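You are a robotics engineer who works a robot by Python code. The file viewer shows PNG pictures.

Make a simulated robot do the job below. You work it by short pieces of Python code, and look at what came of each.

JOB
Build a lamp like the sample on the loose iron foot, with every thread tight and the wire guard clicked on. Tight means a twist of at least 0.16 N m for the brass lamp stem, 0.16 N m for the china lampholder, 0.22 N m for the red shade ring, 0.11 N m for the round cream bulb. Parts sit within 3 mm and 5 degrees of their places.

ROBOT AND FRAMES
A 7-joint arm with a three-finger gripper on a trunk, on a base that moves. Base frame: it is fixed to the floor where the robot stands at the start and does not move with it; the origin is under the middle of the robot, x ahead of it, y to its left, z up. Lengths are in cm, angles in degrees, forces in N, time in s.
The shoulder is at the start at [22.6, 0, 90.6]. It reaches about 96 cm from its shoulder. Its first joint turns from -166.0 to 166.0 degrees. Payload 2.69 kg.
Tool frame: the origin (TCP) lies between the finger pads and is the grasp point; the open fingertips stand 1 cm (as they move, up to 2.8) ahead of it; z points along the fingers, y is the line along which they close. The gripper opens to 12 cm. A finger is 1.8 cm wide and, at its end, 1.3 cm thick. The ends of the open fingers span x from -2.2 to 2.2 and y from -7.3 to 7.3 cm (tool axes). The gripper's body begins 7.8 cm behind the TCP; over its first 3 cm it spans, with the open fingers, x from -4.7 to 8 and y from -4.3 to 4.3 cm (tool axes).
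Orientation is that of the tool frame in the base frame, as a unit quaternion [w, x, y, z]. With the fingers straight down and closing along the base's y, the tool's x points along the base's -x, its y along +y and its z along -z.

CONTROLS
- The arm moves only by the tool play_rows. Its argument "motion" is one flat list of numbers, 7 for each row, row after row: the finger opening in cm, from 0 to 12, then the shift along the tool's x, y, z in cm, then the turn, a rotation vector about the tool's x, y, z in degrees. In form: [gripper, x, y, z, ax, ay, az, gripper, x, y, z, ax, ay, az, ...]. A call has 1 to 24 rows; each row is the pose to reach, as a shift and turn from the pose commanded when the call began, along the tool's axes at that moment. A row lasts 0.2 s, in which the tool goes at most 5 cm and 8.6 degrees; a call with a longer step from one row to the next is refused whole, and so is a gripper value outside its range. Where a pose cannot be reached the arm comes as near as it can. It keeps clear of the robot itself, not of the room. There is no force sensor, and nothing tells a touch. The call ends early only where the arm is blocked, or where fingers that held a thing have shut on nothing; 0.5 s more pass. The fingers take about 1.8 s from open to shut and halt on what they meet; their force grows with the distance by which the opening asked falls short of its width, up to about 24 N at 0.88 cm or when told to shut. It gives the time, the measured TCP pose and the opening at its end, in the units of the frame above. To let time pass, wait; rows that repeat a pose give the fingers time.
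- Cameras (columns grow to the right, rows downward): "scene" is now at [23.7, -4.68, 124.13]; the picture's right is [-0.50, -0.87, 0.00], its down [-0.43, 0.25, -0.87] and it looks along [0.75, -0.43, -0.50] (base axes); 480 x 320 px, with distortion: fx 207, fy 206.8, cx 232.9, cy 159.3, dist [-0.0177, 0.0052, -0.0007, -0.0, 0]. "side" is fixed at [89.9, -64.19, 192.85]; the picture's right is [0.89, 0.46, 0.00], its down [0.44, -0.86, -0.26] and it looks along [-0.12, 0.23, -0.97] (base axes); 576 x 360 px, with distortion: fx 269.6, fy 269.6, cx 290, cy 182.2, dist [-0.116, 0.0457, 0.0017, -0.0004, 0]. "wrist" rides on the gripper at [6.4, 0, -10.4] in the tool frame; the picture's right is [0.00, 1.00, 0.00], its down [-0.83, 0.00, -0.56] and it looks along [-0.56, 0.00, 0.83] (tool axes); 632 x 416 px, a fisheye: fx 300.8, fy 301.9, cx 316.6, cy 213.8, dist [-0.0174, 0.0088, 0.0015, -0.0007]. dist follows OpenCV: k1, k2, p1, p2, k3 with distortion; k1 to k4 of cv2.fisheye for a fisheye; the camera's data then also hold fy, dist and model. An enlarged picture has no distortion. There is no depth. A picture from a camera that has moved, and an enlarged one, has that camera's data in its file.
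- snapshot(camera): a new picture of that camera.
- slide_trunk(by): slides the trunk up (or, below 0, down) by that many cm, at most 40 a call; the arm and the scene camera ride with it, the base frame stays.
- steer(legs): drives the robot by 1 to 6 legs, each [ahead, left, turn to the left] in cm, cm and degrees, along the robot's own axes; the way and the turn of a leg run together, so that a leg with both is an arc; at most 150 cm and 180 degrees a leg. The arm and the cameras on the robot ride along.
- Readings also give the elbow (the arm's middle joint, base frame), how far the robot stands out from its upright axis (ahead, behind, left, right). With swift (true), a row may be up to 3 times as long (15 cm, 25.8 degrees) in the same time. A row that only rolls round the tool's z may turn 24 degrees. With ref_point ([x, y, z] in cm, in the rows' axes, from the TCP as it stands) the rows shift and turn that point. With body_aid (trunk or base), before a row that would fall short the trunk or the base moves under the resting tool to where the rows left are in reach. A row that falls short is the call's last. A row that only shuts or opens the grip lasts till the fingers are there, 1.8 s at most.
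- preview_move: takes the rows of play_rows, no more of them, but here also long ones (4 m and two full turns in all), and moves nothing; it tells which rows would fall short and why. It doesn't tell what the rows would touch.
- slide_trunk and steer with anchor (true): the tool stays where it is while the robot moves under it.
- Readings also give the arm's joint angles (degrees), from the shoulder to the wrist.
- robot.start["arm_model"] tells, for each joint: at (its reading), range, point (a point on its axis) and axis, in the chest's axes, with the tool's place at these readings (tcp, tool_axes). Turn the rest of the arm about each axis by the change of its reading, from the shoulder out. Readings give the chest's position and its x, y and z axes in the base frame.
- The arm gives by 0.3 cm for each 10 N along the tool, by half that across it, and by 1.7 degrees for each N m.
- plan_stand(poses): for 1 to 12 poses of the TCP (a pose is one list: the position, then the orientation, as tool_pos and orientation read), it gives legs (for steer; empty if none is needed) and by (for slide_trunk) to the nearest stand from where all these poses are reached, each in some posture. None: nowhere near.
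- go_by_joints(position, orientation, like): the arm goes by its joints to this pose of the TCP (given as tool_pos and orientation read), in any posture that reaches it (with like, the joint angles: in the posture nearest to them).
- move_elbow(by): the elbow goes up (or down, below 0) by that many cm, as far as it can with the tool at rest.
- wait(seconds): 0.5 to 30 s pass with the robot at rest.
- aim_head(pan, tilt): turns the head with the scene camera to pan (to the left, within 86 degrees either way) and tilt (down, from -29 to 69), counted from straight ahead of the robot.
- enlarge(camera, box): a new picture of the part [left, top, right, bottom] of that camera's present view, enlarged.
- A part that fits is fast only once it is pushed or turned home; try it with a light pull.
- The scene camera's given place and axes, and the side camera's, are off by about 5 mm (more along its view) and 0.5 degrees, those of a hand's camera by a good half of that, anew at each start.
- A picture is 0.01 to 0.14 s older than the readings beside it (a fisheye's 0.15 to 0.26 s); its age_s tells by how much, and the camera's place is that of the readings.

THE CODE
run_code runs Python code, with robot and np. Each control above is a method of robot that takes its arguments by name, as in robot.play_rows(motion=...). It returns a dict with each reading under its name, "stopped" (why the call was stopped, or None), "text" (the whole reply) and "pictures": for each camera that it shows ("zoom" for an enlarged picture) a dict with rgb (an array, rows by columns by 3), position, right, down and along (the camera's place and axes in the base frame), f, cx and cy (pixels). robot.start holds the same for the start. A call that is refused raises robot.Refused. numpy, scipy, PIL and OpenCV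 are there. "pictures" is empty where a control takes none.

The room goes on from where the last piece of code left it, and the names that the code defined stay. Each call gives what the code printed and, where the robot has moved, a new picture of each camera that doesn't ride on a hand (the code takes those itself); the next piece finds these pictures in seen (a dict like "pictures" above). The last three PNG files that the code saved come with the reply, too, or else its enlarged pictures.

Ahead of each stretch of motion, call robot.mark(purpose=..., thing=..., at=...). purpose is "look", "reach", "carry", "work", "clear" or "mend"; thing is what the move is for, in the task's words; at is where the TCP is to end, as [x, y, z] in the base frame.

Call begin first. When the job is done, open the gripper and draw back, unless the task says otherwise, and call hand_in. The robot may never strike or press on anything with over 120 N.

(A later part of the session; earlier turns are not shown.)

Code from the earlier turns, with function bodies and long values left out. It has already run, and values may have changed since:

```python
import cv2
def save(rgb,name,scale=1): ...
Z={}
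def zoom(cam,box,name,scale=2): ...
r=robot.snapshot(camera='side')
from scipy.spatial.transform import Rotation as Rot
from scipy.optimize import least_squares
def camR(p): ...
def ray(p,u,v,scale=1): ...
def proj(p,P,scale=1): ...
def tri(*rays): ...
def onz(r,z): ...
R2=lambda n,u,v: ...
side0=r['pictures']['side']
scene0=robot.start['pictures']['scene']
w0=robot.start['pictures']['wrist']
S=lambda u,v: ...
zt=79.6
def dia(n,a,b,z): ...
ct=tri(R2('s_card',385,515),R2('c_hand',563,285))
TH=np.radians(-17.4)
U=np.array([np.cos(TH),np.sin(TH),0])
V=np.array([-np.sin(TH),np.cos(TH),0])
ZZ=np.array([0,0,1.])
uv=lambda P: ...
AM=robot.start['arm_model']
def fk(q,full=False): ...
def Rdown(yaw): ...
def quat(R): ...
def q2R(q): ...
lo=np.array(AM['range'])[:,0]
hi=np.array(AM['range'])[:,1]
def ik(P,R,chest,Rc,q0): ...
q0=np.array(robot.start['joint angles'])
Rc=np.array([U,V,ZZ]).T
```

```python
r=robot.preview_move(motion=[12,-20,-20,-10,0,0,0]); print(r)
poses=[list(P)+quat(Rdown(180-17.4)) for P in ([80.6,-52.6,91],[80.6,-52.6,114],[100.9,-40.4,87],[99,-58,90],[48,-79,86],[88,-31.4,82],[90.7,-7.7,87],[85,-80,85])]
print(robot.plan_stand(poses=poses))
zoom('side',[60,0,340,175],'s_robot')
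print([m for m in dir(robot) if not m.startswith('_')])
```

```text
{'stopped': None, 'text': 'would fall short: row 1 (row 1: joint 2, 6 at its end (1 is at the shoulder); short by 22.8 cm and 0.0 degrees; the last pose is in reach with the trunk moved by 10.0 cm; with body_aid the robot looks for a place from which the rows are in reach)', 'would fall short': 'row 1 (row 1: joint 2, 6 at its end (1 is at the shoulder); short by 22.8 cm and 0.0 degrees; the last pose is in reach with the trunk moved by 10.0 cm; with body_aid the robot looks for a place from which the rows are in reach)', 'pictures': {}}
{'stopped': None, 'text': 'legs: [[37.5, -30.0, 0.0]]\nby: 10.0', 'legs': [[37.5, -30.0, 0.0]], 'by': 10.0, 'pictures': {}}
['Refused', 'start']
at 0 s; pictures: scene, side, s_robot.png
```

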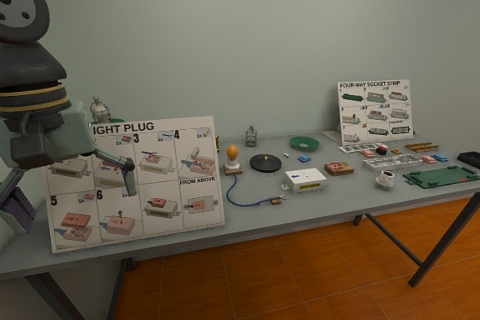

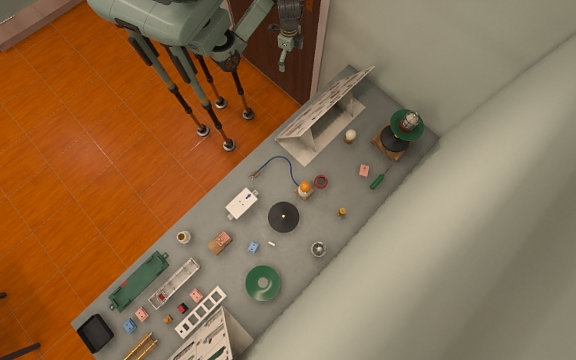

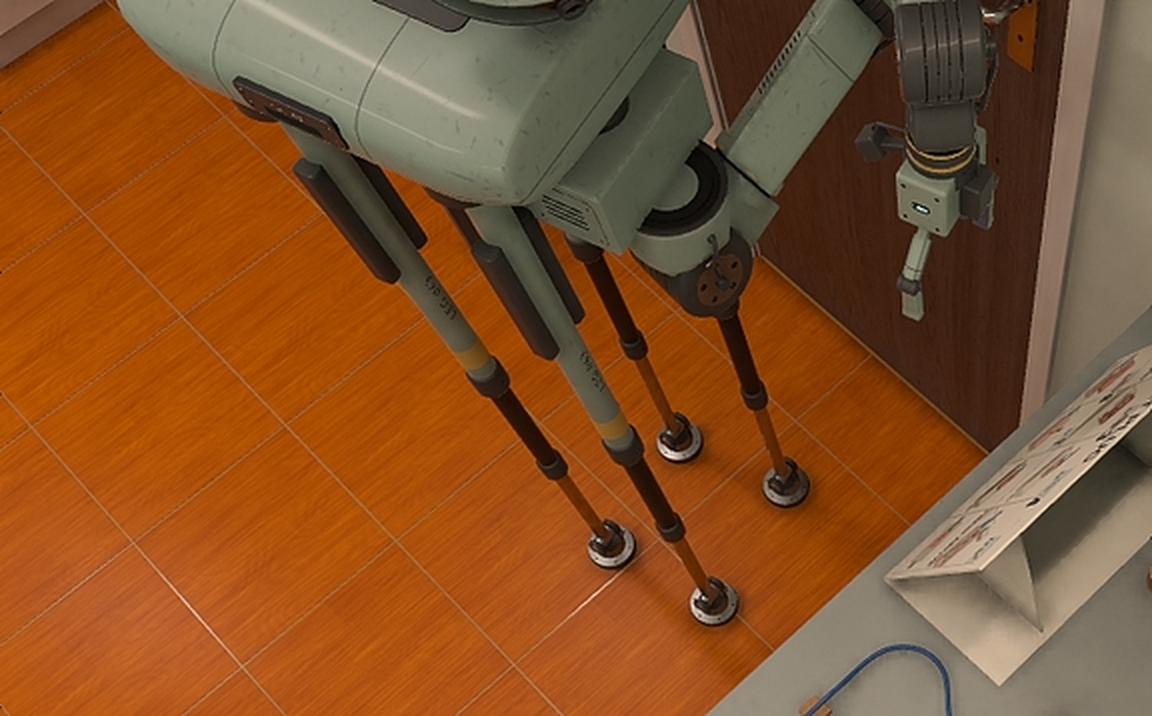

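```python
# card as point cloud in table coordinates (u,v,z)
cardpts=np.array([[64.4+(79.6-64.4)*a,-3.9+42.4*b,79.6+26.6*a] for a in np.linspace(0,1,30) for b in np.linspace(0,1,43)])
def segd(a,b,pts):
    t=np.clip((pts-a)@(b-a)/np.dot(b-a,b-a),0,1); return np.min(np.linalg.norm(pts-(a+t[:,None]*(b-a)),axis=1))
def elbow(Sh,W,s):
    d=W-Sh;L=np.linalg.norm(d);n=d/L
    if L>72.3: return None
    up=ZZ-n*n[2];up/=np.linalg.norm(up);left=np.cross(up,n)
    return Sh+d/2+np.sqrt(36.2**2-L*L/4)*(up*np.cos(np.radians(s))+left*np.sin(np.radians(s)))
T=dict(stem=[108.4,-8.4,87],ring=[93.3,-3.6,82.5],bulb=[88.8,19.8,87],foot=[92.6,-26.1,91],guard=[111.9,-25.7,90])
for Sh in ([48,-22],[48,-30],[54,-30],[54,-36],[60,-36],[60,-40],[52,-42]):
    Sh=np.array(Sh+[103.3]); print(Sh)
    for n,P in T.items():
        W=np.array(P)+ZZ*23.5; out=[]
        for s in (35,50,65,90,110):
            E=elbow(Sh,W,s)
            if E is None: continue
            out.append((s,round(E[2]),round(min(segd(Sh,E,cardpts),segd(E,W,cardpts)),1),'J2!' if E[2]-Sh[2]>20.2 else ''))
        print('  ',n,round(np.linalg.norm(W-Sh),1),[(a,b,float(c),d) for a,b,c,d in out])
```

```text
[ 48.  -22.  103.3]
   stem 62.3 [(35, 122, 13.4, ''), (50, 119, 10.8, ''), (65, 115, 7.7, ''), (90, 107, 1.3, ''), (110, 101, 0.4, '')]
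   ring 49.0 [(35, 126, 7.6, 'J2!'), (50, 122, 6.0, ''), (65, 116, 3.8, ''), (90, 105, 0.1, ''), (110, 96, 0.3, '')]
   bulb 58.9 [(35, 124, 7.7, 'J2!'), (50, 120, 6.7, ''), (65, 116, 5.6, ''), (90, 107, 3.4, ''), (110, 100, 1.4, '')]
   foot 46.2 [(35, 131, 21.0, 'J2!'), (50, 126, 17.4, 'J2!'), (65, 120, 13.0, ''), (90, 109, 4.5, ''), (110, 100, 0.3, '')]
   guard 64.8 [(35, 121, 18.1, ''), (50, 119, 14.3, ''), (65, 115, 10.3, ''), (90, 108, 4.6, ''), (110, 103, 5.8, '')]
[ 48.  -30.  103.3]
   stem 64.5 [(35, 120, 13.5, ''), (50, 117, 10.5, ''), (65, 114, 7.2, ''), (90, 107, 1.6, ''), (110, 101, 1.0, '')]
   ring 52.5 [(35, 125, 7.0, 'J2!'), (50, 121, 5.4, ''), (65, 115, 3.4, ''), (90, 105, 0.4, ''), (110, 96, 0.4, '')]
   bulb 64.8 [(35, 120, 7.0, ''), (50, 117, 6.2, ''), (65, 114, 5.2, ''), (90, 107, 3.3, ''), (110, 101, 1.6, '')]
   foot 46.1 [(35, 131, 22.5, 'J2!'), (50, 126, 19.1, 'J2!'), (65, 120, 14.9, ''), (90, 109, 7.4, ''), (110, 100, 3.4, '')]
   guard 64.9 [(35, 121, 21.2, ''), (50, 119, 17.2, ''), (65, 115, 13.1, ''), (90, 108, 8.2, ''), (110, 103, 9.0, '')]
[ 54.  -30.  103.3]
   stem 59.0 [(35, 124, 15.5, 'J2!'), (50, 120, 12.1, ''), (65, 116, 8.5, ''), (90, 107, 1.4, ''), (110, 100, 0.4, '')]
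   ring 47.4 [(35, 127, 7.8, 'J2!'), (50, 122, 6.0, ''), (65, 116, 3.7, ''), (90, 105, 0.2, ''), (110, 95, 0.5, '')]
   bulb 61.2 [(35, 123, 7.6, ''), (50, 119, 6.7, ''), (65, 115, 5.5, ''), (90, 107, 3.3, ''), (110, 100, 1.3, '')]
   foot 40.4 [(35, 133, 22.7, 'J2!'), (50, 127, 19.0, 'J2!'), (65, 121, 14.4, ''), (90, 109, 5.6, ''), (110, 99, 0.5, '')]
   guard 58.9 [(35, 125, 21.7, 'J2!'), (50, 122, 17.1, ''), (65, 117, 12.0, ''), (90, 108, 4.1, ''), (110, 101, 6.5, '')]
[ 54.  -36.  103.3]
   stem 61.4 [(35, 122, 15.8, ''), (50, 119, 12.3, ''), (65, 115, 8.6, ''), (90, 107, 2.3, ''), (110, 100, 2.1, '')]
   ring 51.0 [(35, 126, 7.5, 'J2!'), (50, 121, 5.6, ''), (65, 115, 3.4, ''), (90, 105, 0.3, ''), (110, 96, 0.5, '')]
   bulb 66.2 [(35, 119, 7.0, ''), (50, 116, 6.1, ''), (65, 113, 5.1, ''), (90, 107, 3.2, ''), (110, 102, 1.5, '')]
   foot 41.4 [(35, 132, 23.8, 'J2!'), (50, 127, 20.6, 'J2!'), (65, 121, 16.4, ''), (90, 109, 9.1, ''), (110, 99, 4.7, '')]
   guard 59.7 [(35, 125, 24.1, 'J2!'), (50, 121, 19.3, ''), (65, 117, 14.0, ''), (90, 108, 7.1, ''), (110, 101, 8.5, '')]
[ 60.  -36.  103.3]
   stem 56.2 [(35, 125, 17.3, 'J2!'), (50, 121, 13.5, ''), (65, 116, 9.2, ''), (90, 107, 1.4, ''), (110, 99, 0.4, '')]
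   ring 46.5 [(35, 127, 8.1, 'J2!'), (50, 122, 6.1, ''), (65, 116, 3.7, ''), (90, 105, 0.3, ''), (110, 95, 0.3, '')]
   bulb 63.2 [(35, 121, 7.7, ''), (50, 118, 6.7, ''), (65, 114, 5.5, ''), (90, 107, 3.2, ''), (110, 101, 1.2, '')]
   foot 35.9 [(35, 133, 24.1, 'J2!'), (50, 128, 20.7, 'J2!'), (65, 122, 16.3, ''), (90, 109, 8.0, ''), (110, 99, 2.6, '')]
   guard 53.9 [(35, 128, 24.7, 'J2!'), (50, 124, 19.4, 'J2!'), (65, 118, 13.5, ''), (90, 108, 4.2, ''), (110, 100, 7.4, '')]
[ 60.  -40.  103.3]
   stem 58.2 [(35, 124, 17.7, 'J2!'), (50, 121, 13.9, ''), (65, 116, 9.7, ''), (90, 107, 3.1, ''), (110, 100, 3.0, '')]
   ring 49.4 [(35, 126, 8.1, 'J2!'), (50, 122, 6.0, ''), (65, 116, 3.6, ''), (90, 105, 0.2, ''), (110, 96, 0.3, '')]
   bulb 66.8 [(35, 118, 7.1, ''), (50, 116, 6.2, ''), (65, 113, 5.1, ''), (90, 107, 3.0, ''), (110, 102, 1.3, '')]
   foot 37.2 [(35, 133, 24.9, 'J2!'), (50, 128, 21.9, 'J2!'), (65, 121, 18.0, ''), (90, 109, 10.8, ''), (110, 99, 6.1, '')]
   guard 54.8 [(35, 127, 26.3, 'J2!'), (50, 123, 20.9, ''), (65, 118, 14.9, ''), (90, 108, 6.5, ''), (110, 100, 8.4, '')]
[ 52.  -42.  103.3]
   stem 66.0 [(35, 119, 16.3, ''), (50, 116, 13.6, ''), (65, 113, 10.9, ''), (90, 107, 7.9, ''), (110, 102, 8.4, '')]
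   ring 56.5 [(35, 123, 7.3, ''), (50, 119, 5.4, ''), (65, 114, 3.2, ''), (90, 105, 0.7, ''), (110, 97, 1.3, '')]
   bulb 72.3 [(35, 109, 3.4, ''), (50, 108, 3.2, ''), (65, 108, 3.0, ''), (90, 107, 2.6, ''), (110, 106, 2.3, '')]
   foot 45.0 [(35, 131, 24.9, 'J2!'), (50, 127, 22.2, 'J2!'), (65, 121, 18.8, ''), (90, 109, 13.2, ''), (110, 100, 10.0, '')]
   guard 62.9 [(35, 123, 25.9, ''), (50, 120, 21.9, ''), (65, 116, 17.8, ''), (90, 108, 13.1, ''), (110, 102, 13.5, '')]
at 0 s; pictures: none, as the robot has not moved
```

```python
LOG=[]
def keep(r,show=True):
    global ST
    ST=r; LOG.append(r)
    if show: print('t',r['time_s'],'pos',r['tool_pos'],'q',r['orientation'],'open',r['opening'],'J',r['joint angles'],'elbow',r['elbow'],'chest',r['chest position'],'stopped',r['stopped'])
    return r
robot.mark(purpose='reach',thing='brass lamp stem',at=[70,-51,116.5])
keep(robot.slide_trunk(by=12.5))
r=keep(robot.steer(legs=[[15,-53.7,0]])); print(r['text'])
r=keep(robot.aim_head(pan=0,tilt=45)); print(r['text'])
```

```text
t 2.1 pos [55.19, 2.66, 116.38] q [0.002, 0.0, 1.0, -0.001] open 11.97 J [-69.8, 118.9, 49.0, 105.4, 47.0, 115.1, 123.4] elbow [35.44, 27.67, 122.33] chest [12.52, -0.07, 103.1] stopped None
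t 6.6 pos [70.09, -50.51, 116.46] q [0.002, -0.001, 1.0, 0.0] open 11.97 J [-69.8, 119.0, 49.0, 105.3, 47.0, 115.2, 123.4] elbow [50.49, -25.68, 122.58] chest [27.6, -53.48, 103.14] stopped None
time_s: 6.6
tool_pos: [70.09, -50.51, 116.46]
orientation: [0.002, -0.001, 1.0, 0.0]
opening: 11.97
joint angles: [-69.8, 119.0, 49.0, 105.3, 47.0, 115.2, 123.4]
elbow: [50.49, -25.68, 122.58]
trunk travel left (down, up): [-60.8, 0.5]
robot x, y, heading: [15.23, -53.03, 0.4]
stands out: [60.1, 30.6, 34.6, 30.6]
chest position: [27.6, -53.48, 103.14]
chest axes: [[1.0, 0.0029, 0.0], [-0.0029, 1.0, 0.0004], [0.0, -0.0004, 1.0]]
head pan, tilt: [-30.0, 29.8]
t 8.0 pos [70.08, -50.47, 116.46] q [0.002, -0.001, 1.0, -0.001] open 11.97 J [-69.8, 118.9, 49.0, 105.3, 47.0, 115.2, 123.4] elbow [50.53, -25.93, 122.4] chest [27.59, -53.44, 103.14] stopped None
time_s: 8.0
tool_pos: [70.08, -50.47, 116.46]
orientation: [0.002, -0.001, 1.0, -0.001]
opening: 11.97
joint angles: [-69.8, 118.9, 49.0, 105.3, 47.0, 115.2, 123.4]
elbow: [50.53, -25.93, 122.4]
trunk travel left (down, up): [-60.8, 0.5]
robot x, y, heading: [15.23, -53.02, 0.4]
stands out: [60.1, 30.6, 34.7, 30.6]
chest position: [27.59, -53.44, 103.14]
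chest axes: [[1.0, 0.0029, 0.0], [-0.0029, 1.0, 0.0], [0.0, 0.0, 1.0]]
head pan, tilt: [-0.1, 45.0]
at 8 s; pictures: scene, side
```

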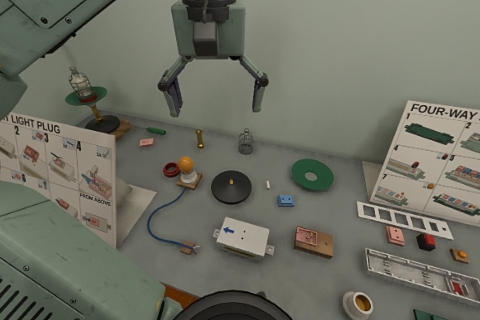

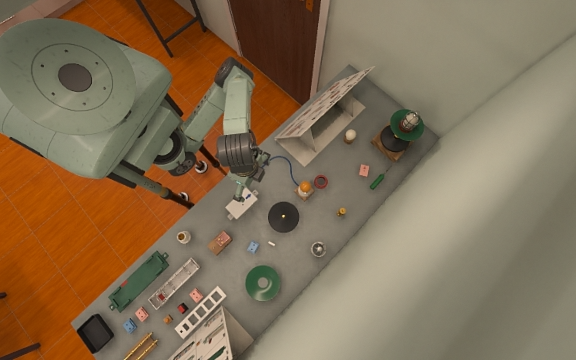

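```python
sc1=seen['scene']; print({a:b for a,b in sc1.items() if a!='rgb'})
zoom('scene',[45,62,155,140],'c1_sample',2)
zoom('scene',[150,125,230,179],'c1_stem',2)
zoom('scene',[192,160,272,214],'c1_foot',2)
```

```text
{'position': array([ 38.93, -53.27, 134.23]), 'right': array([ 0., -1.,  0.]), 'down': array([-0.71, -0.  , -0.71]), 'along': array([ 0.71,  0.  , -0.71]), 'f': 207.0, 'cx': 232.9, 'cy': 159.3, 'fy': 206.8, 'dist': array([-0.02,  0.01, -0.  , -0.  ,  0.  ]), 'model': 'radial', 'age_s': 0.112}
at 8 s; pictures: c1_sample.png, c1_stem.png, c1_foot.png
```

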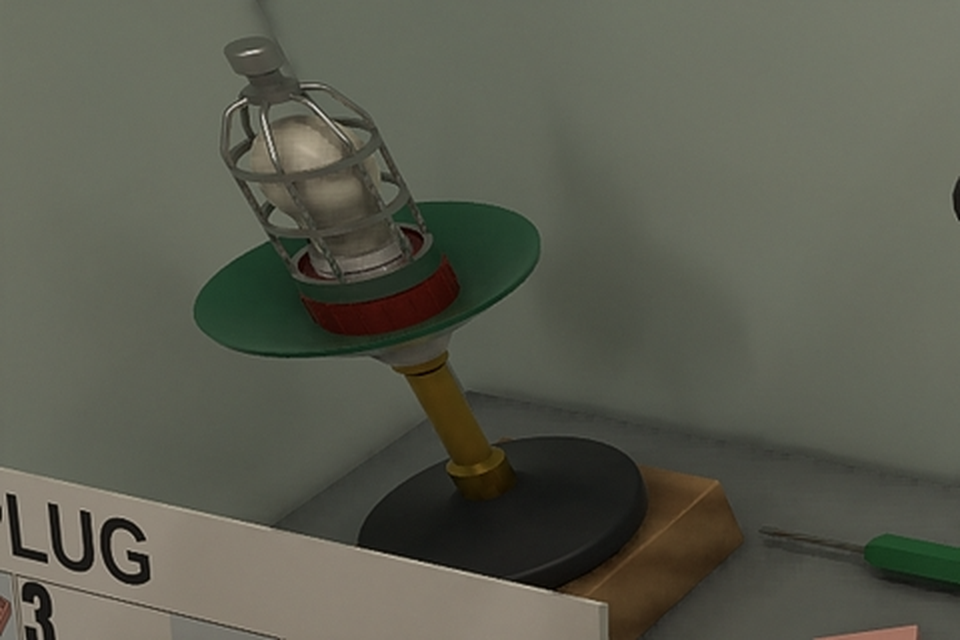

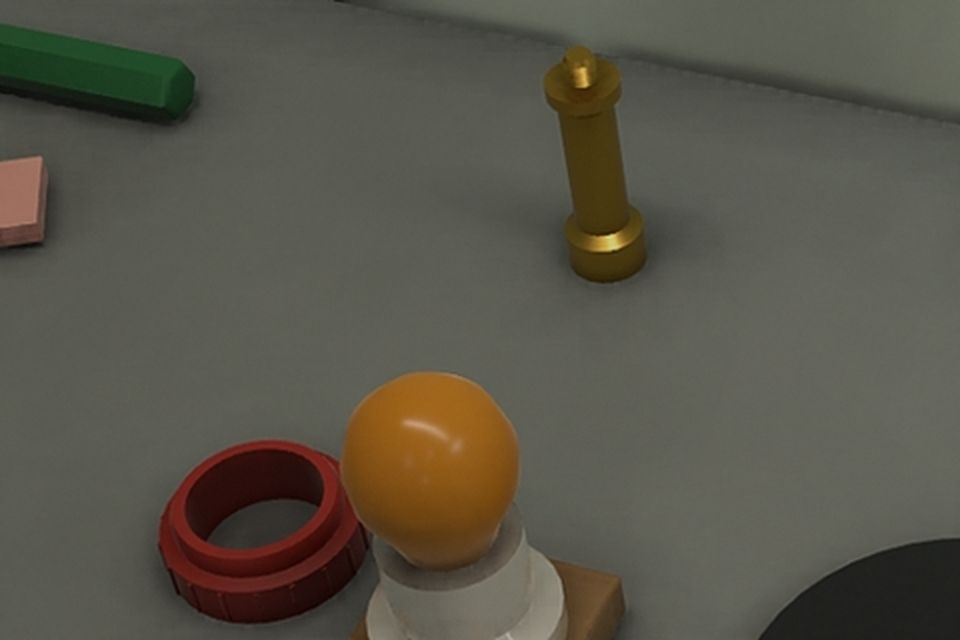

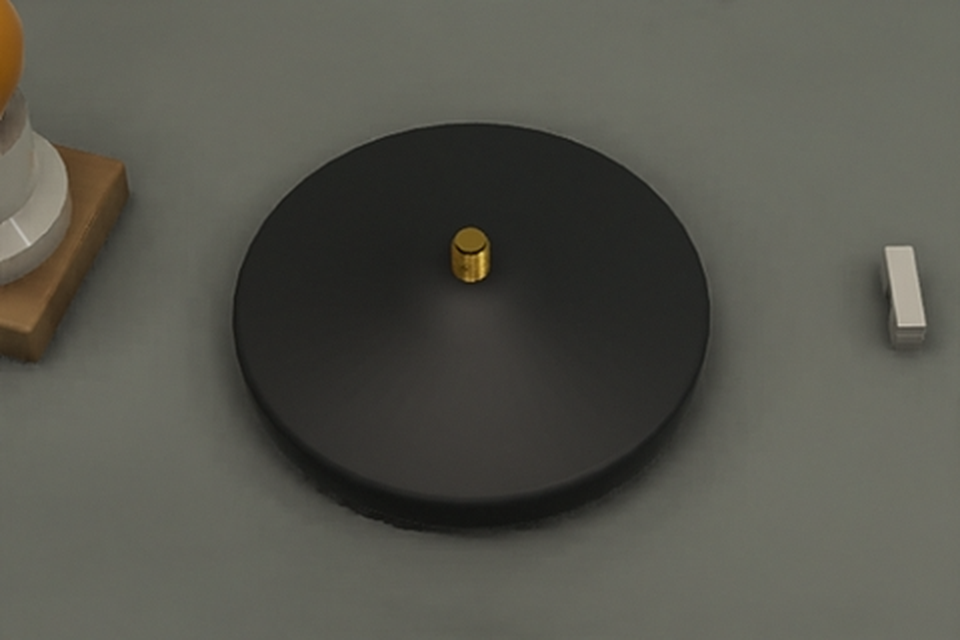

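```python
r=robot.snapshot(camera='wrist'); w1=r['pictures']['wrist']; Z['w1']=w1; save(w1['rgb'],'w1.png',2); print(r['text'])
print({a:b for a,b in w1.items() if a!='rgb'})
def zoomat(cam,P,name,w=None,p=None,scale=2):
    if p is None: p=robot.snapshot(camera=cam)['pictures'][cam]
    H,W=p['rgb'].shape[:2]
    if w is None: w=W/6
    h=w*H/W
    u,v=proj(p,P)[0]
    l=int(round(np.clip(u-w/2,0,W-w))); t=int(round(np.clip(v-h/2,0,H-h)))
    return zoom(cam,[l,t,min(W,int(l+w)),min(H,int(t+h))],name,scale)
p=zoomat('wrist',[80.6,-52.6,82],'w1_foot',w=160); print({a:b for a,b in p.items() if a!='rgb'})
zoomat('scene',[85.3,-79.9,81],'c1_shade')
```

```text
taken
{'position': array([ 63.65, -50.6 , 126.84]), 'right': array([-0.01,  1.  ,  0.  ]), 'down': array([0.83, 0.01, 0.56]), 'along': array([ 0.56,  0.  , -0.83]), 'f': 300.8, 'cx': 316.6, 'cy': 213.8, 'fy': 301.9, 'dist': array([-0.02,  0.01,  0.  , -0.  ]), 'model': 'fisheye', 'age_s': 0.224}
{'position': array([ 63.65, -50.6 , 126.84]), 'right': array([-0.01,  1.  ,  0.  ]), 'down': array([0.83, 0.01, 0.56]), 'along': array([ 0.56,  0.  , -0.83]), 'f': 1087.3, 'cx': 372.4, 'cy': 587.9, 'age_s': 0.224}
at 8 s; pictures: w1.png, w1_foot.png, c1_shade.png
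```

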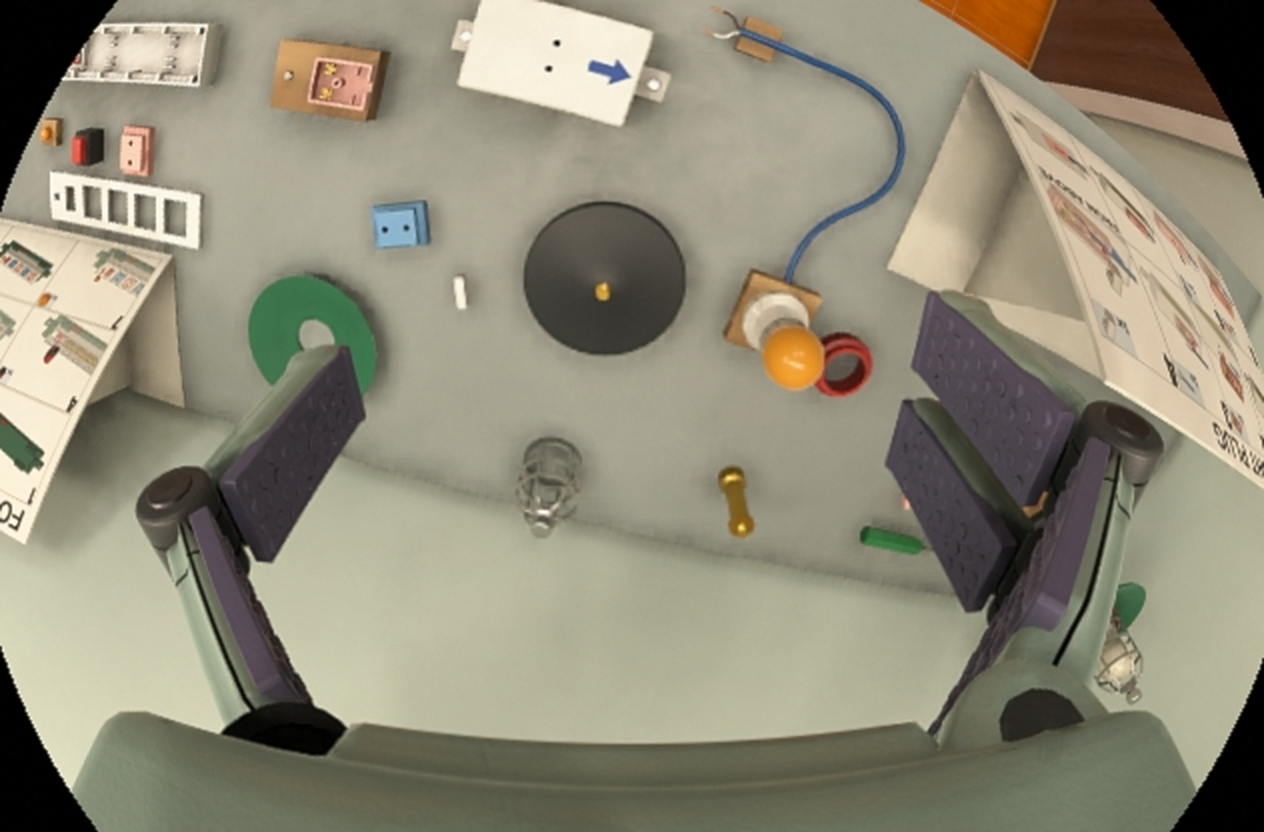

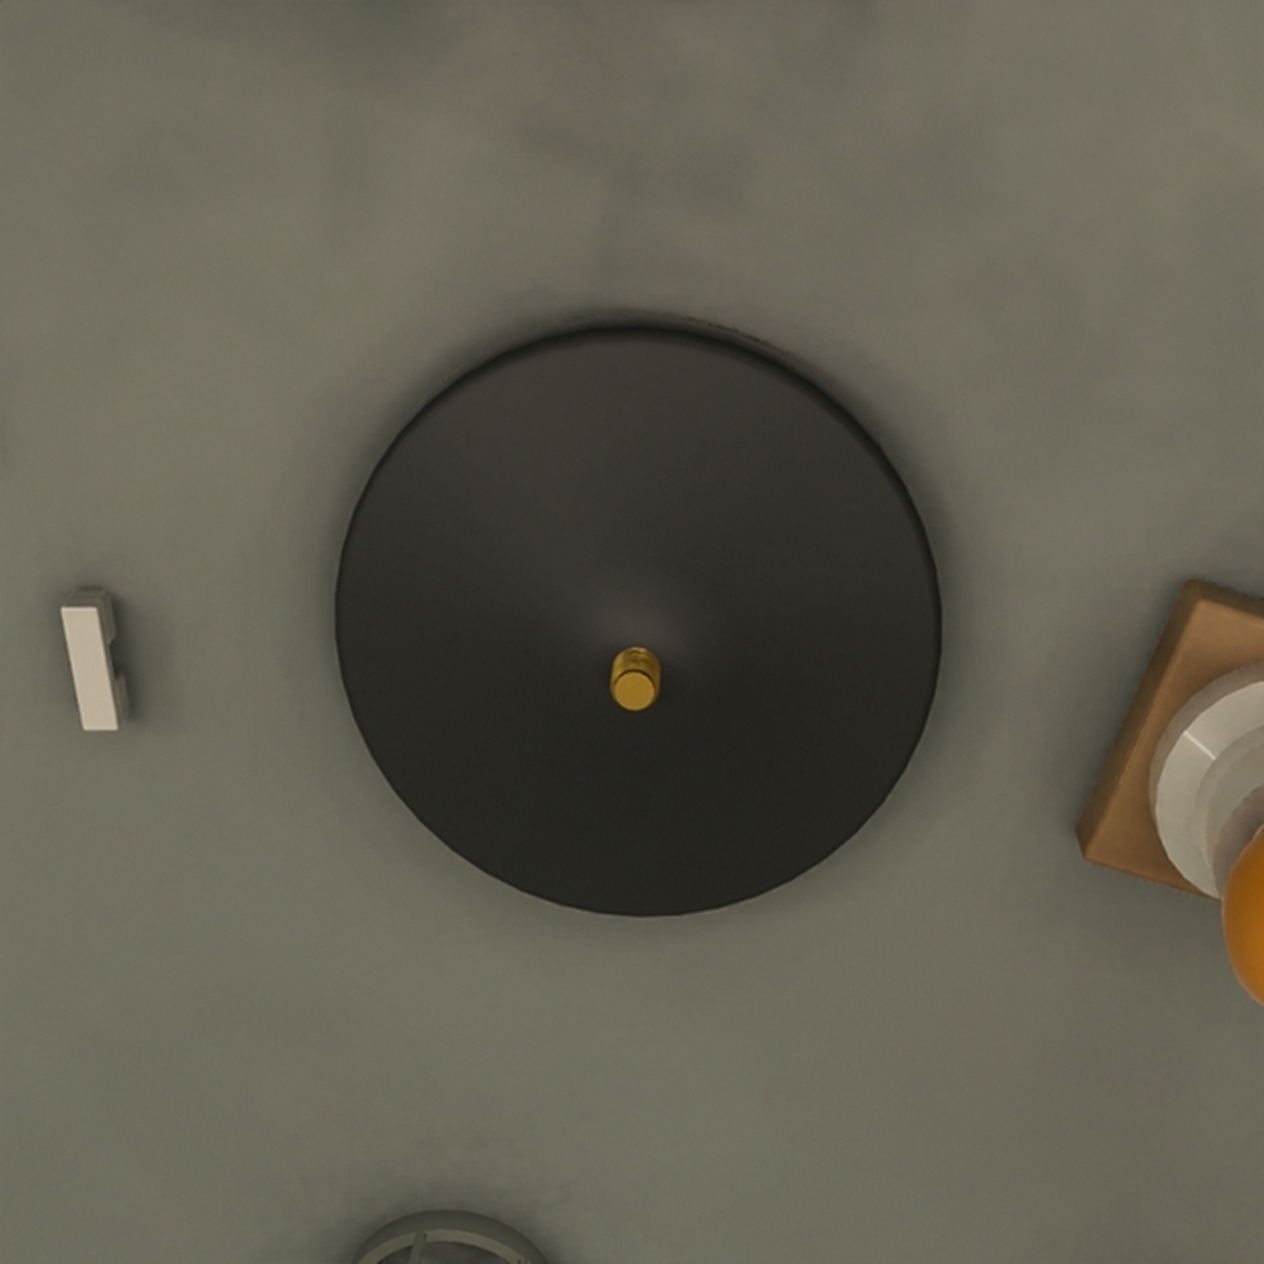

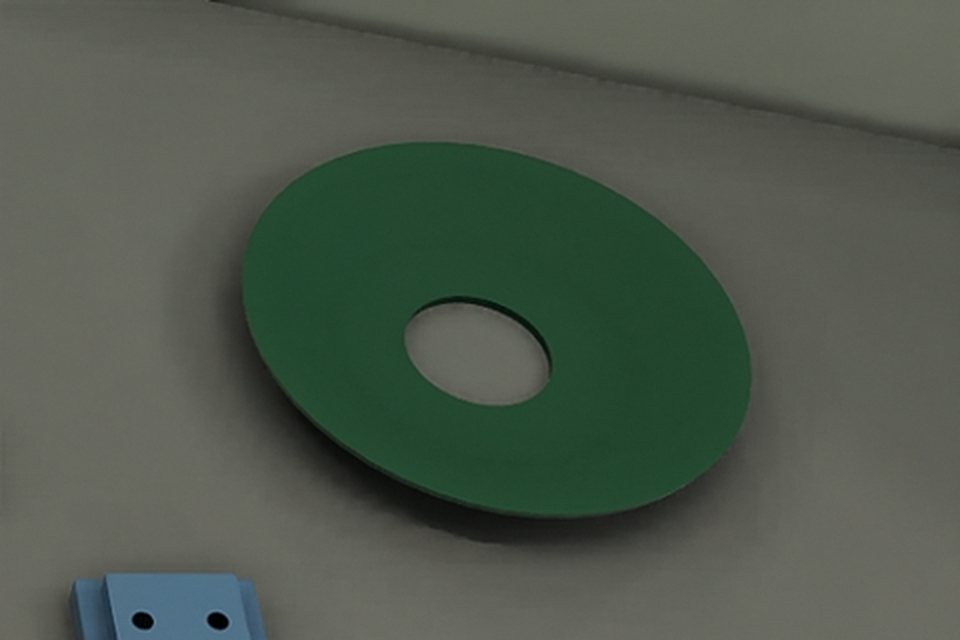

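```python
np.set_printoptions(precision=3,suppress=True,linewidth=160)
for p in (w0,w1,sc1): print(p['position'],np.round(camR(p).T,4).tolist())
side1=seen['side']
LM={'b1':[75.18,-68.25,81.47],'b2':[75.16,-70.19,81.47]}
LM['w1']=tri(R2('w1',556,43),S(600,504))[0]; LM['w2']=tri(R2('w1',548,68),S(607,511))[0]
LM['p0']=onz(S(910,427),80.3)
LM['p1']=onz(R2('w1',129,142),81.2); LM['p2']=onz(R2('w1',128,161),81.2)
print(LM)
def zraw(cam,P,p,w=None):
    H,W=p['rgb'].shape[:2]
    if w is None: w=W/6
    h=w*H/W if cam!='wrist' else w
    u,v=proj(p,P)[0]
    if not(3<u<W-3 and 3<v<H-3): return None
    l=int(round(np.clip(u-w/2,0,W-w))); t=int(round(np.clip(v-h/2,0,H-h)))
    return robot.enlarge(camera=cam,box=[l,t,min(W,int(l+w)),min(H,int(t+h))])['pictures']['zoom']
def crop(p,c,half,out=200):
    s=out/(2*half)
    M=np.array([[s,0,out/2-0.5-s*c[0]],[0,s,out/2-0.5-s*c[1]]])
    return cv2.warpAffine(p['rgb'],M,(out,out),flags=cv2.INTER_CUBIC),M
rows=[]
for cam,p in (('side',side1),('scene',sc1),('wrist',w1)):
    row=[]
    for n,P in LM.items():
        z=zraw(cam,P,p)
        row.append(crop(z,proj(z,P)[0],50,170)[0] if z is not None else np.zeros((170,170,3),np.uint8))
    rows.append(np.hstack(row))
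save(np.vstack(rows),'lm.png')
```

```text
[ 48.74   2.59 114.32] [[-0.0041, 1.0, -0.0008], [0.8309, 0.0039, 0.5565], [0.5565, 0.0016, -0.8309]]
[ 63.65 -50.6  126.84] [[-0.0066, 1.0, 0.0008], [0.8314, 0.0051, 0.5555], [0.5555, 0.0043, -0.8315]]
[ 38.93 -53.27 134.23] [[0.0018, -1.0, 0.0], [-0.7072, -0.0013, -0.707], [0.707, 0.0013, -0.7072]]
{'b1': [75.18, -68.25, 81.47], 'b2': [75.16, -70.19, 81.47], 'w1': array([ 61.583, -55.554,  83.425]), 'w2': array([ 63.36 , -56.073,  83.939]), 'p0': array([102.795, -18.148,  80.3  ]), 'p1': array([ 62.384, -97.755,  81.2  ]), 'p2': array([ 64.173, -98.378,  81.2  ])}
at 8 s; pictures: lm.png
```

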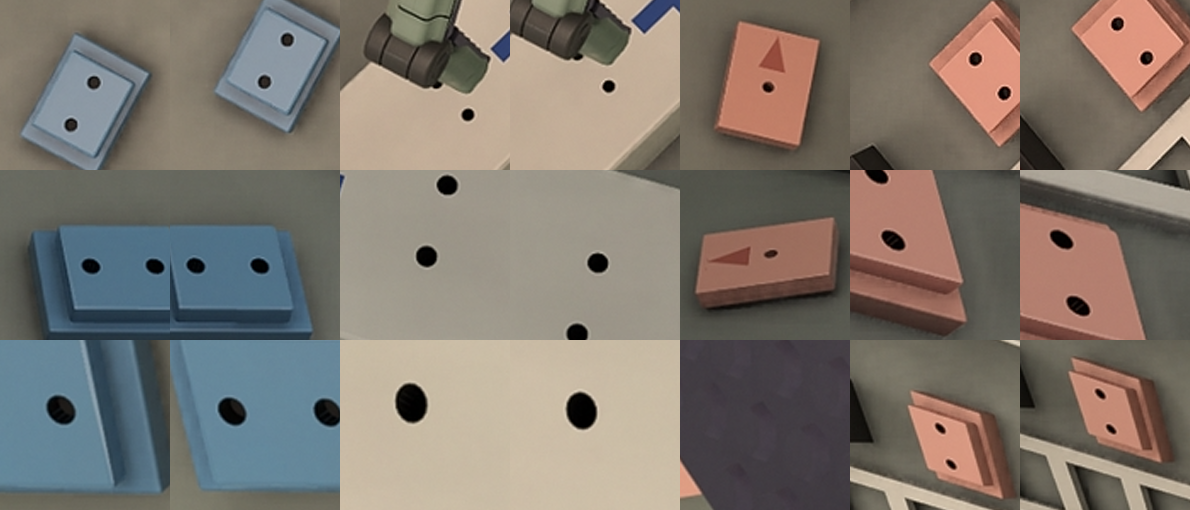

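```python
from scipy import ndimage as ndi
OBS=[]  # (cam, view id, picture meta, landmark, u, v, sigma px)
def meta(p): return {a:b for a,b in p.items() if a!='rgb'}
def hole(z,c,rad=45):
    g=z['rgb'].astype(float).max(2)
    x0,y0=int(max(0,c[0]-rad)),int(max(0,c[1]-rad)); sub=g[y0:int(c[1]+rad),x0:int(c[0]+rad)]
    if sub.size==0: return None
    bg=ndi.grey_closing(sub,size=(41,41)); m=sub<0.62*bg; m=ndi.binary_fill_holes(m)
    lab,n=ndi.label(m); best=None
    for i in range(1,n+1):
        ys,xs=np.nonzero(lab==i)
        if len(ys)<10 or xs.min()==0 or ys.min()==0 or xs.max()==sub.shape[1]-1 or ys.max()==sub.shape[0]-1: continue
        C=np.cov(xs,ys); fill=len(xs)/(4*np.pi*np.sqrt(max(np.linalg.det(C),1e-6))); ev=np.linalg.eigvalsh(C)
        if fill<0.85 or ev[1]/max(ev[0],1e-6)>9: continue
        q=np.array([xs.mean()+x0,ys.mean()+y0]); d=np.linalg.norm(q-c)
        if best is None or d<best[0]: best=(d,q)
    return None if best is None else best[1]
CAL={c:np.zeros(6) for c in ('side','scene','wrist')}; VOFF={}
def cor(p,cam,view=None,cal=None,voff=None):
    c=(CAL[cam] if cal is None else cal).copy()
    if voff is not None: c=c+voff
    elif view in VOFF: c=c+VOFF[view]
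    R=camR(p); R2_=R@Rot.from_rotvec(np.radians(c[3:])).as_matrix()
    q=dict(p); q['position']=np.array(p['position'])+R@c[:3]; q['right'],q['down'],q['along']=R2_.T; return q
def addholes(cam,view,p,names):
    for n in names:
        z=zraw(cam,LM[n],p)
        if z is None: continue
        c=proj(cor(z,cam),LM[n])[0]; h=hole(z,c,rad=70 if cam=='wrist' else 45)
        if h is None: print(view,n,'none'); continue
        dist=np.linalg.norm(np.array(LM[n])-z['position']); d=np.linalg.norm(np.cross(ray(z,*h)[1],ray(z,*c)[1]))*dist
        if d<0.95: OBS.append((cam,view,meta(z),n,h[0],h[1],0.02))
        print(view,n,round(d,2),end='; ')
    print()
def addpt(cam,view,name,n,u,v,scale=2,s=0.04):
    OBS.append((cam,view,meta(Z[name]),n,(u+.5)/scale-.5,(v+.5)/scale-.5,s))
LM['p1']=np.array([62.7,-96.9,81.3]);LM['p2']=np.array([64.5,-97.4,81.3])
addholes('side','s',side1,['b1','b2','w2','p0','p1','p2'])
addholes('scene','c1',sc1,['b1','b2','w1','w2','p0','p1','p2'])
addholes('wrist','w1',w1,['b1','b2','w1','w2','p1','p2'])
LM.update(stud=[80.58,-52.61,83.66],guard=[99.07,-58.02,89.64],stem=[100.94,-40.41,88.06],holder=[47.95,-79.03,85.01],sample=[108.97,0.28,107.68])
for a in [('c_foot','stud',490,404),('c_foot','guard',320,43),('c_stem','stem',373,152),('c_holder','holder',514,245),('c_shade','b1',395.5,438),('c_shade','b2',434,425.5),('c_sample','sample',370,146)]: addpt('scene','c0',*a,s=0.06)
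for a in [('s_foot','stud',256,522),('s_shade','guard',912,118),('s_foot','stem',967,457),('s_holder','holder',511,347),('s_sample','sample',728,156)]: addpt('side','s',*a,s=0.05)
rows=[];CR={}
for cam,p in (('scene',sc1),('wrist',w1)):
    row=[]
    for n in ('stud','stem','guard','holder','sample'):
        P=LM[n];z=zraw(cam,P,p)
        if z is None: row.append(np.zeros((260,260,3),np.uint8)); continue
        half=(3.2 if n=='holder' else 1.7)*z['f']/np.dot(np.array(P)-z['position'],z['along'])
        im,M=crop(z,proj(z,P)[0],half,260); CR[cam,n]=(z,M); row.append(im)
    rows.append(np.hstack(row))
save(np.vstack(rows),'lm.png')
```

```text
s b1 0.37; s b2 0.4; s w2 0.56; s p0 0.17; s p1 0.99; s p2 0.94; 
c1 b1 0.37; c1 b2 0.35; c1 w1 0.05; c1 w2 0.21; c1 p0 0.23; c1 p1 0.1; c1 p2 0.06; 
w1 b1 0.49; w1 b2 0.47; w1 w1 0.36; w1 w2 0.29; w1 p1 0.4; w1 p2 0.45;
at 8 s; pictures: lm.png
```

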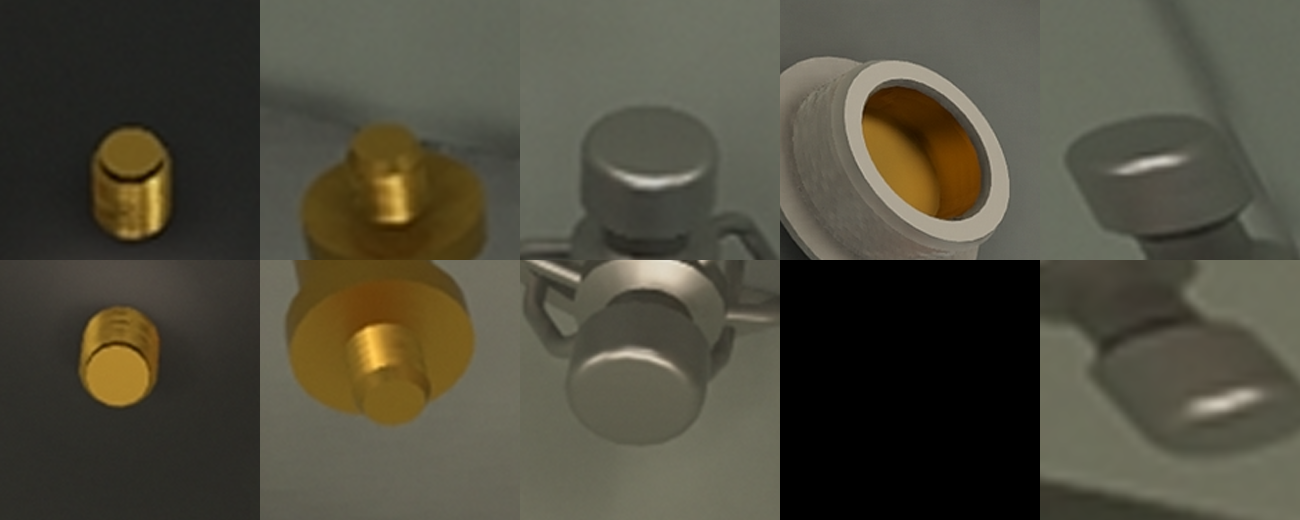

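```python
def addcrop(cam,view,n,u,v,s=0.04,key=None):
    z,M=CR[key or (cam,n)]; OBS.append((cam,view,meta(z),n,(u-M[0,2])/M[0,0],(v-M[1,2])/M[1,1],s))
for i,(n,u,v) in enumerate([('stud',132,152),('stem',385,143),('guard',650,143),('holder',927,151),('sample',1146,142)]): addcrop('scene','c1',n,u-260*i,v)
for i,(n,u,v) in enumerate([('stud',118,376),('stem',394,402),('guard',637,399)]): addcrop('wrist','w1',n,u-260*i,v-260)
def bundle(verbose=True):
    names=sorted({o[3] for o in OBS}); views=sorted({o[1] for o in OBS if o[0]!='side'}); cams=['side','scene','wrist']
    x0=np.r_[np.concatenate([CAL[c] for c in cams]),np.concatenate([VOFF.get(v,np.zeros(6)) for v in views]),np.concatenate([np.array(LM[n],float) for n in names])]
    nv=len(views)
    Rs=np.array([camR(o[2]) for o in OBS]);Ps=np.array([o[2]['position'] for o in OBS])
    Dc=np.array([np.linalg.inv(camR(o[2]))@ray(o[2],o[4],o[5])[1] for o in OBS])
    ci=np.array([cams.index(o[0]) for o in OBS]);vi=np.array([views.index(o[1]) if o[0]!='side' else nv for o in OBS]);li=np.array([names.index(o[3]) for o in OBS]);sg=np.array([o[6] for o in OBS])
    pc=np.array([[.5,.5,.9,.5,.5,.5],[.5,.5,.9,.5,.5,.5],[.25,.25,.4,.3,.3,.3]])*0.8
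    pv=np.array([[.05,.05,.05,.1,.1,.1] for v in views])
    def f(x):
        C=x[:18].reshape(3,6);Vv=np.vstack([x[18:18+6*nv].reshape(-1,6),np.zeros(6)]);L=x[18+6*nv:].reshape(-1,3)
        c=C[ci]+Vv[vi]; o=Ps+np.einsum('nij,nj->ni',Rs,c[:,:3]); d=np.einsum('nij,nj->ni',Rs,Rot.from_rotvec(np.radians(c[:,3:])).apply(Dc))
        e=np.cross(L[li]-o,d)/sg[:,None]
        return np.r_[e.ravel(),(C/pc).ravel(),(Vv[:-1]/pv).ravel(),((L-x0[18+6*nv:].reshape(-1,3))/20).ravel()]
    s=least_squares(f,x0,loss='soft_l1',f_scale=2.5); x=s.x
    sd=np.sqrt(np.diag(np.linalg.pinv(s.jac.T@s.jac)))
    for i,c in enumerate(cams):
        CAL[c]=x[6*i:6*i+6]
        if verbose: print(c,CAL[c],'+-',np.round(sd[6*i:6*i+6],2))
    for i,v in enumerate(views): VOFF[v]=x[18+6*i:24+6*i]
    for i,n in enumerate(names):
        k=18+6*nv+3*i; LM[n]=x[k:k+3]
        if verbose: print(n,LM[n],'+-',np.round(sd[k:k+3],2))
    e=np.linalg.norm(f(x)[:3*len(OBS)].reshape(-1,3),axis=1)*sg
    print('rms',np.sqrt(np.mean(e**2)).round(3),[(o[1],o[3],round(float(a),2)) for o,a in zip(OBS,e) if a>0.08])
bundle(); print(VOFF)
```

```text
side [ 0.081 -0.368 -0.584 -0.098 -0.33   0.13 ] +- [0.29 0.31 0.44 0.17 0.18 0.17]
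scene [ 0.155 -0.382 -0.091 -0.074 -0.147  0.278] +- [0.2  0.25 0.32 0.16 0.16 0.18]
wrist [-0.005 -0.11   0.294 -0.042  0.109  0.11 ] +- [0.16 0.18 0.26 0.2  0.17 0.18]
b1 [ 74.84  -68.28   81.737] +- [0.23 0.25 0.27]
b2 [ 74.834 -70.189  81.712] +- [0.23 0.25 0.27]
guard [ 98.735 -58.012  89.973] +- [0.23 0.22 0.27]
holder [ 47.598 -79.123  85.261] +- [0.28 0.28 0.28]
p0 [102.387 -18.692  81.268] +- [0.26 0.18 0.33]
p1 [ 62.674 -96.505  81.623] +- [0.28 0.35 0.29]
p2 [ 64.476 -97.073  81.642] +- [0.28 0.35 0.29]
sample [108.547   0.034 108.281] +- [0.28 0.2  0.32]
stem [100.561 -40.441  88.534] +- [0.23 0.19 0.29]
stud [ 80.227 -52.603  84.057] +- [0.22 0.2  0.27]
w1 [ 61.449 -55.499  84.218] +- [0.24 0.21 0.28]
w2 [ 63.262 -56.071  84.244] +- [0.23 0.21 0.27]
rms 0.015 []
{'c0': array([ 0.001, -0.003,  0.003,  0.011, -0.005,  0.025]), 'c1': array([ 0.002, -0.003, -0.004, -0.015, -0.004, -0.008]), 'w1': array([-0.   , -0.007,  0.007, -0.007,  0.019,  0.019])}
at 8 s; pictures: none, as the robot has not moved
```

```python
def elev(p,xy,z0,z1,half,ppc=60,grid=True,gain=1.0,circles=()):
    # picture mapped on the upright plane through the axis, facing the camera
    c=np.array([xy[0],xy[1],0.]); d=c-np.array(p['position']); d[2]=0; d/=np.linalg.norm(d); rt=np.cross(d,ZZ)
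    W=int(2*half*ppc);H=int((z1-z0)*ppc)
    a,b=np.meshgrid((np.arange(W)+.5)/ppc-half,z1-(np.arange(H)+.5)/ppc)
    P=c+a.reshape(-1,1)*rt+b.reshape(-1,1)*ZZ; m=proj(p,P).reshape(H,W,2).astype(np.float32)
    im=cv2.remap(p['rgb'],m[...,0],m[...,1],cv2.INTER_CUBIC); im=np.clip(im.astype(float)*gain,0,255).astype(np.uint8)
    if grid:
        for z in np.arange(np.ceil(z0*2)/2,z1,0.5):
            y=int((z1-z)*ppc); L=14 if z%1==0 else 7
            cv2.line(im,(0,y),(L,y),(255,255,0),1); cv2.line(im,(W//2-L//3,y),(W//2+L//3,y),(0,255,255),1); cv2.line(im,(W-L,y),(W,y),(255,255,0),1)
            if z%1==0: cv2.putText(im,str(int(z)),(16,y+4),0,0.4,(255,255,0),1)
        for x in np.arange(-int(half),half,1): cv2.line(im,(int((x+half)*ppc),H-10),(int((x+half)*ppc),H),(255,255,0),1)
    o=np.array(p['position'])
    for cc in circles:
        r_,z=cc[:2]
        for t in np.linspace(0,2*np.pi,40,endpoint=False):
            Q=c+np.array([r_*np.cos(t),r_*np.sin(t),z]); k=np.dot(c-o,d)/np.dot(Q-o,d); X=o+k*(Q-o)
            cv2.circle(im,(int((np.dot(X-c,rt)+half)*ppc),int((z1-X[2])*ppc)),1,(255,0,255),-1)
    return im
def hcat(ims):
    H=max(i.shape[0] for i in ims); return np.hstack([np.pad(i,((0,H-i.shape[0]),(0,4),(0,0))) for i in ims])
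def vcat(ims):
    W=max(i.shape[1] for i in ims); return np.vstack([np.pad(i,((0,4),(0,W-i.shape[1]),(0,0))) for i in ims])
C1=lambda n: cor(Z[n],'scene','c1'); C0=lambda n: cor(Z[n],'scene','c0'); CS=lambda n: cor(Z[n],'side')
zoomat('scene',[108.5,0,101],'c1_sampleT');zoomat('scene',[108.5,0,90],'c1_sampleB');zoomat('scene',LM['holder']-ZZ*2.5,'c1_holder');zoomat('scene',LM['guard']-ZZ*5,'c1_guard')
save(hcat([elev(C1('c1_stem'),LM['stem'],78.5,90,2.2,gain=1.5,circles=[(1.3,80),(1.3,81.5),(1.2,87.5),(1.2,87.1)]),elev(C0('c_foot'),LM['stud'],78.5,90,2,gain=1.5,circles=[(.5,83)]),elev(C0('c_holder'),LM['holder'],78.5,90,3.3,gain=1.3),elev(C0('c_foot'),LM['guard'],78,91,3.5,gain=1.5)]),'m1.png')
save(elev(C1('c1_sample'),LM['sample'],82,110,8,ppc=40,gain=1.7),'m2.png')
ringc=tri(ray(C1('c1_stem'),254,499,2),ray(CS('s_foot'),704.5,106,2));print(ringc);LM['ring']=ringc[0]
sh=tri(ray(C1('c1_shade'),478,350.5,2),ray(CS('s_shade'),310.5,479,2),ray(C0('c_shade'),407,295,2));print(sh);LM['shade']=sh[0]
save(vcat([hcat([elev(C1('c1_stem'),LM['ring'],77,85,3.5,gain=1.7,circles=[(3,80),(3,81.3),(2.4,82.1)]),elev(C0('c_shade'),LM['shade'],77,85.5,7.5,gain=1.6,circles=[(6.9,81.9),(2.03,80.3),(3.3,80)])]),elev(C1('c1_shade'),LM['shade'],73,89,7.5,ppc=45,gain=1.8,circles=[(6.9,81.9),(2.03,80.3)])]),'m3.png')
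```

```text
(array([ 87.531, -31.745,  82.299]), [0.01, 0.01])
(array([ 84.982, -79.872,  80.292]), [0.02, 0.04, 0.04])
at 8 s; pictures: m1.png, m2.png, m3.png
```

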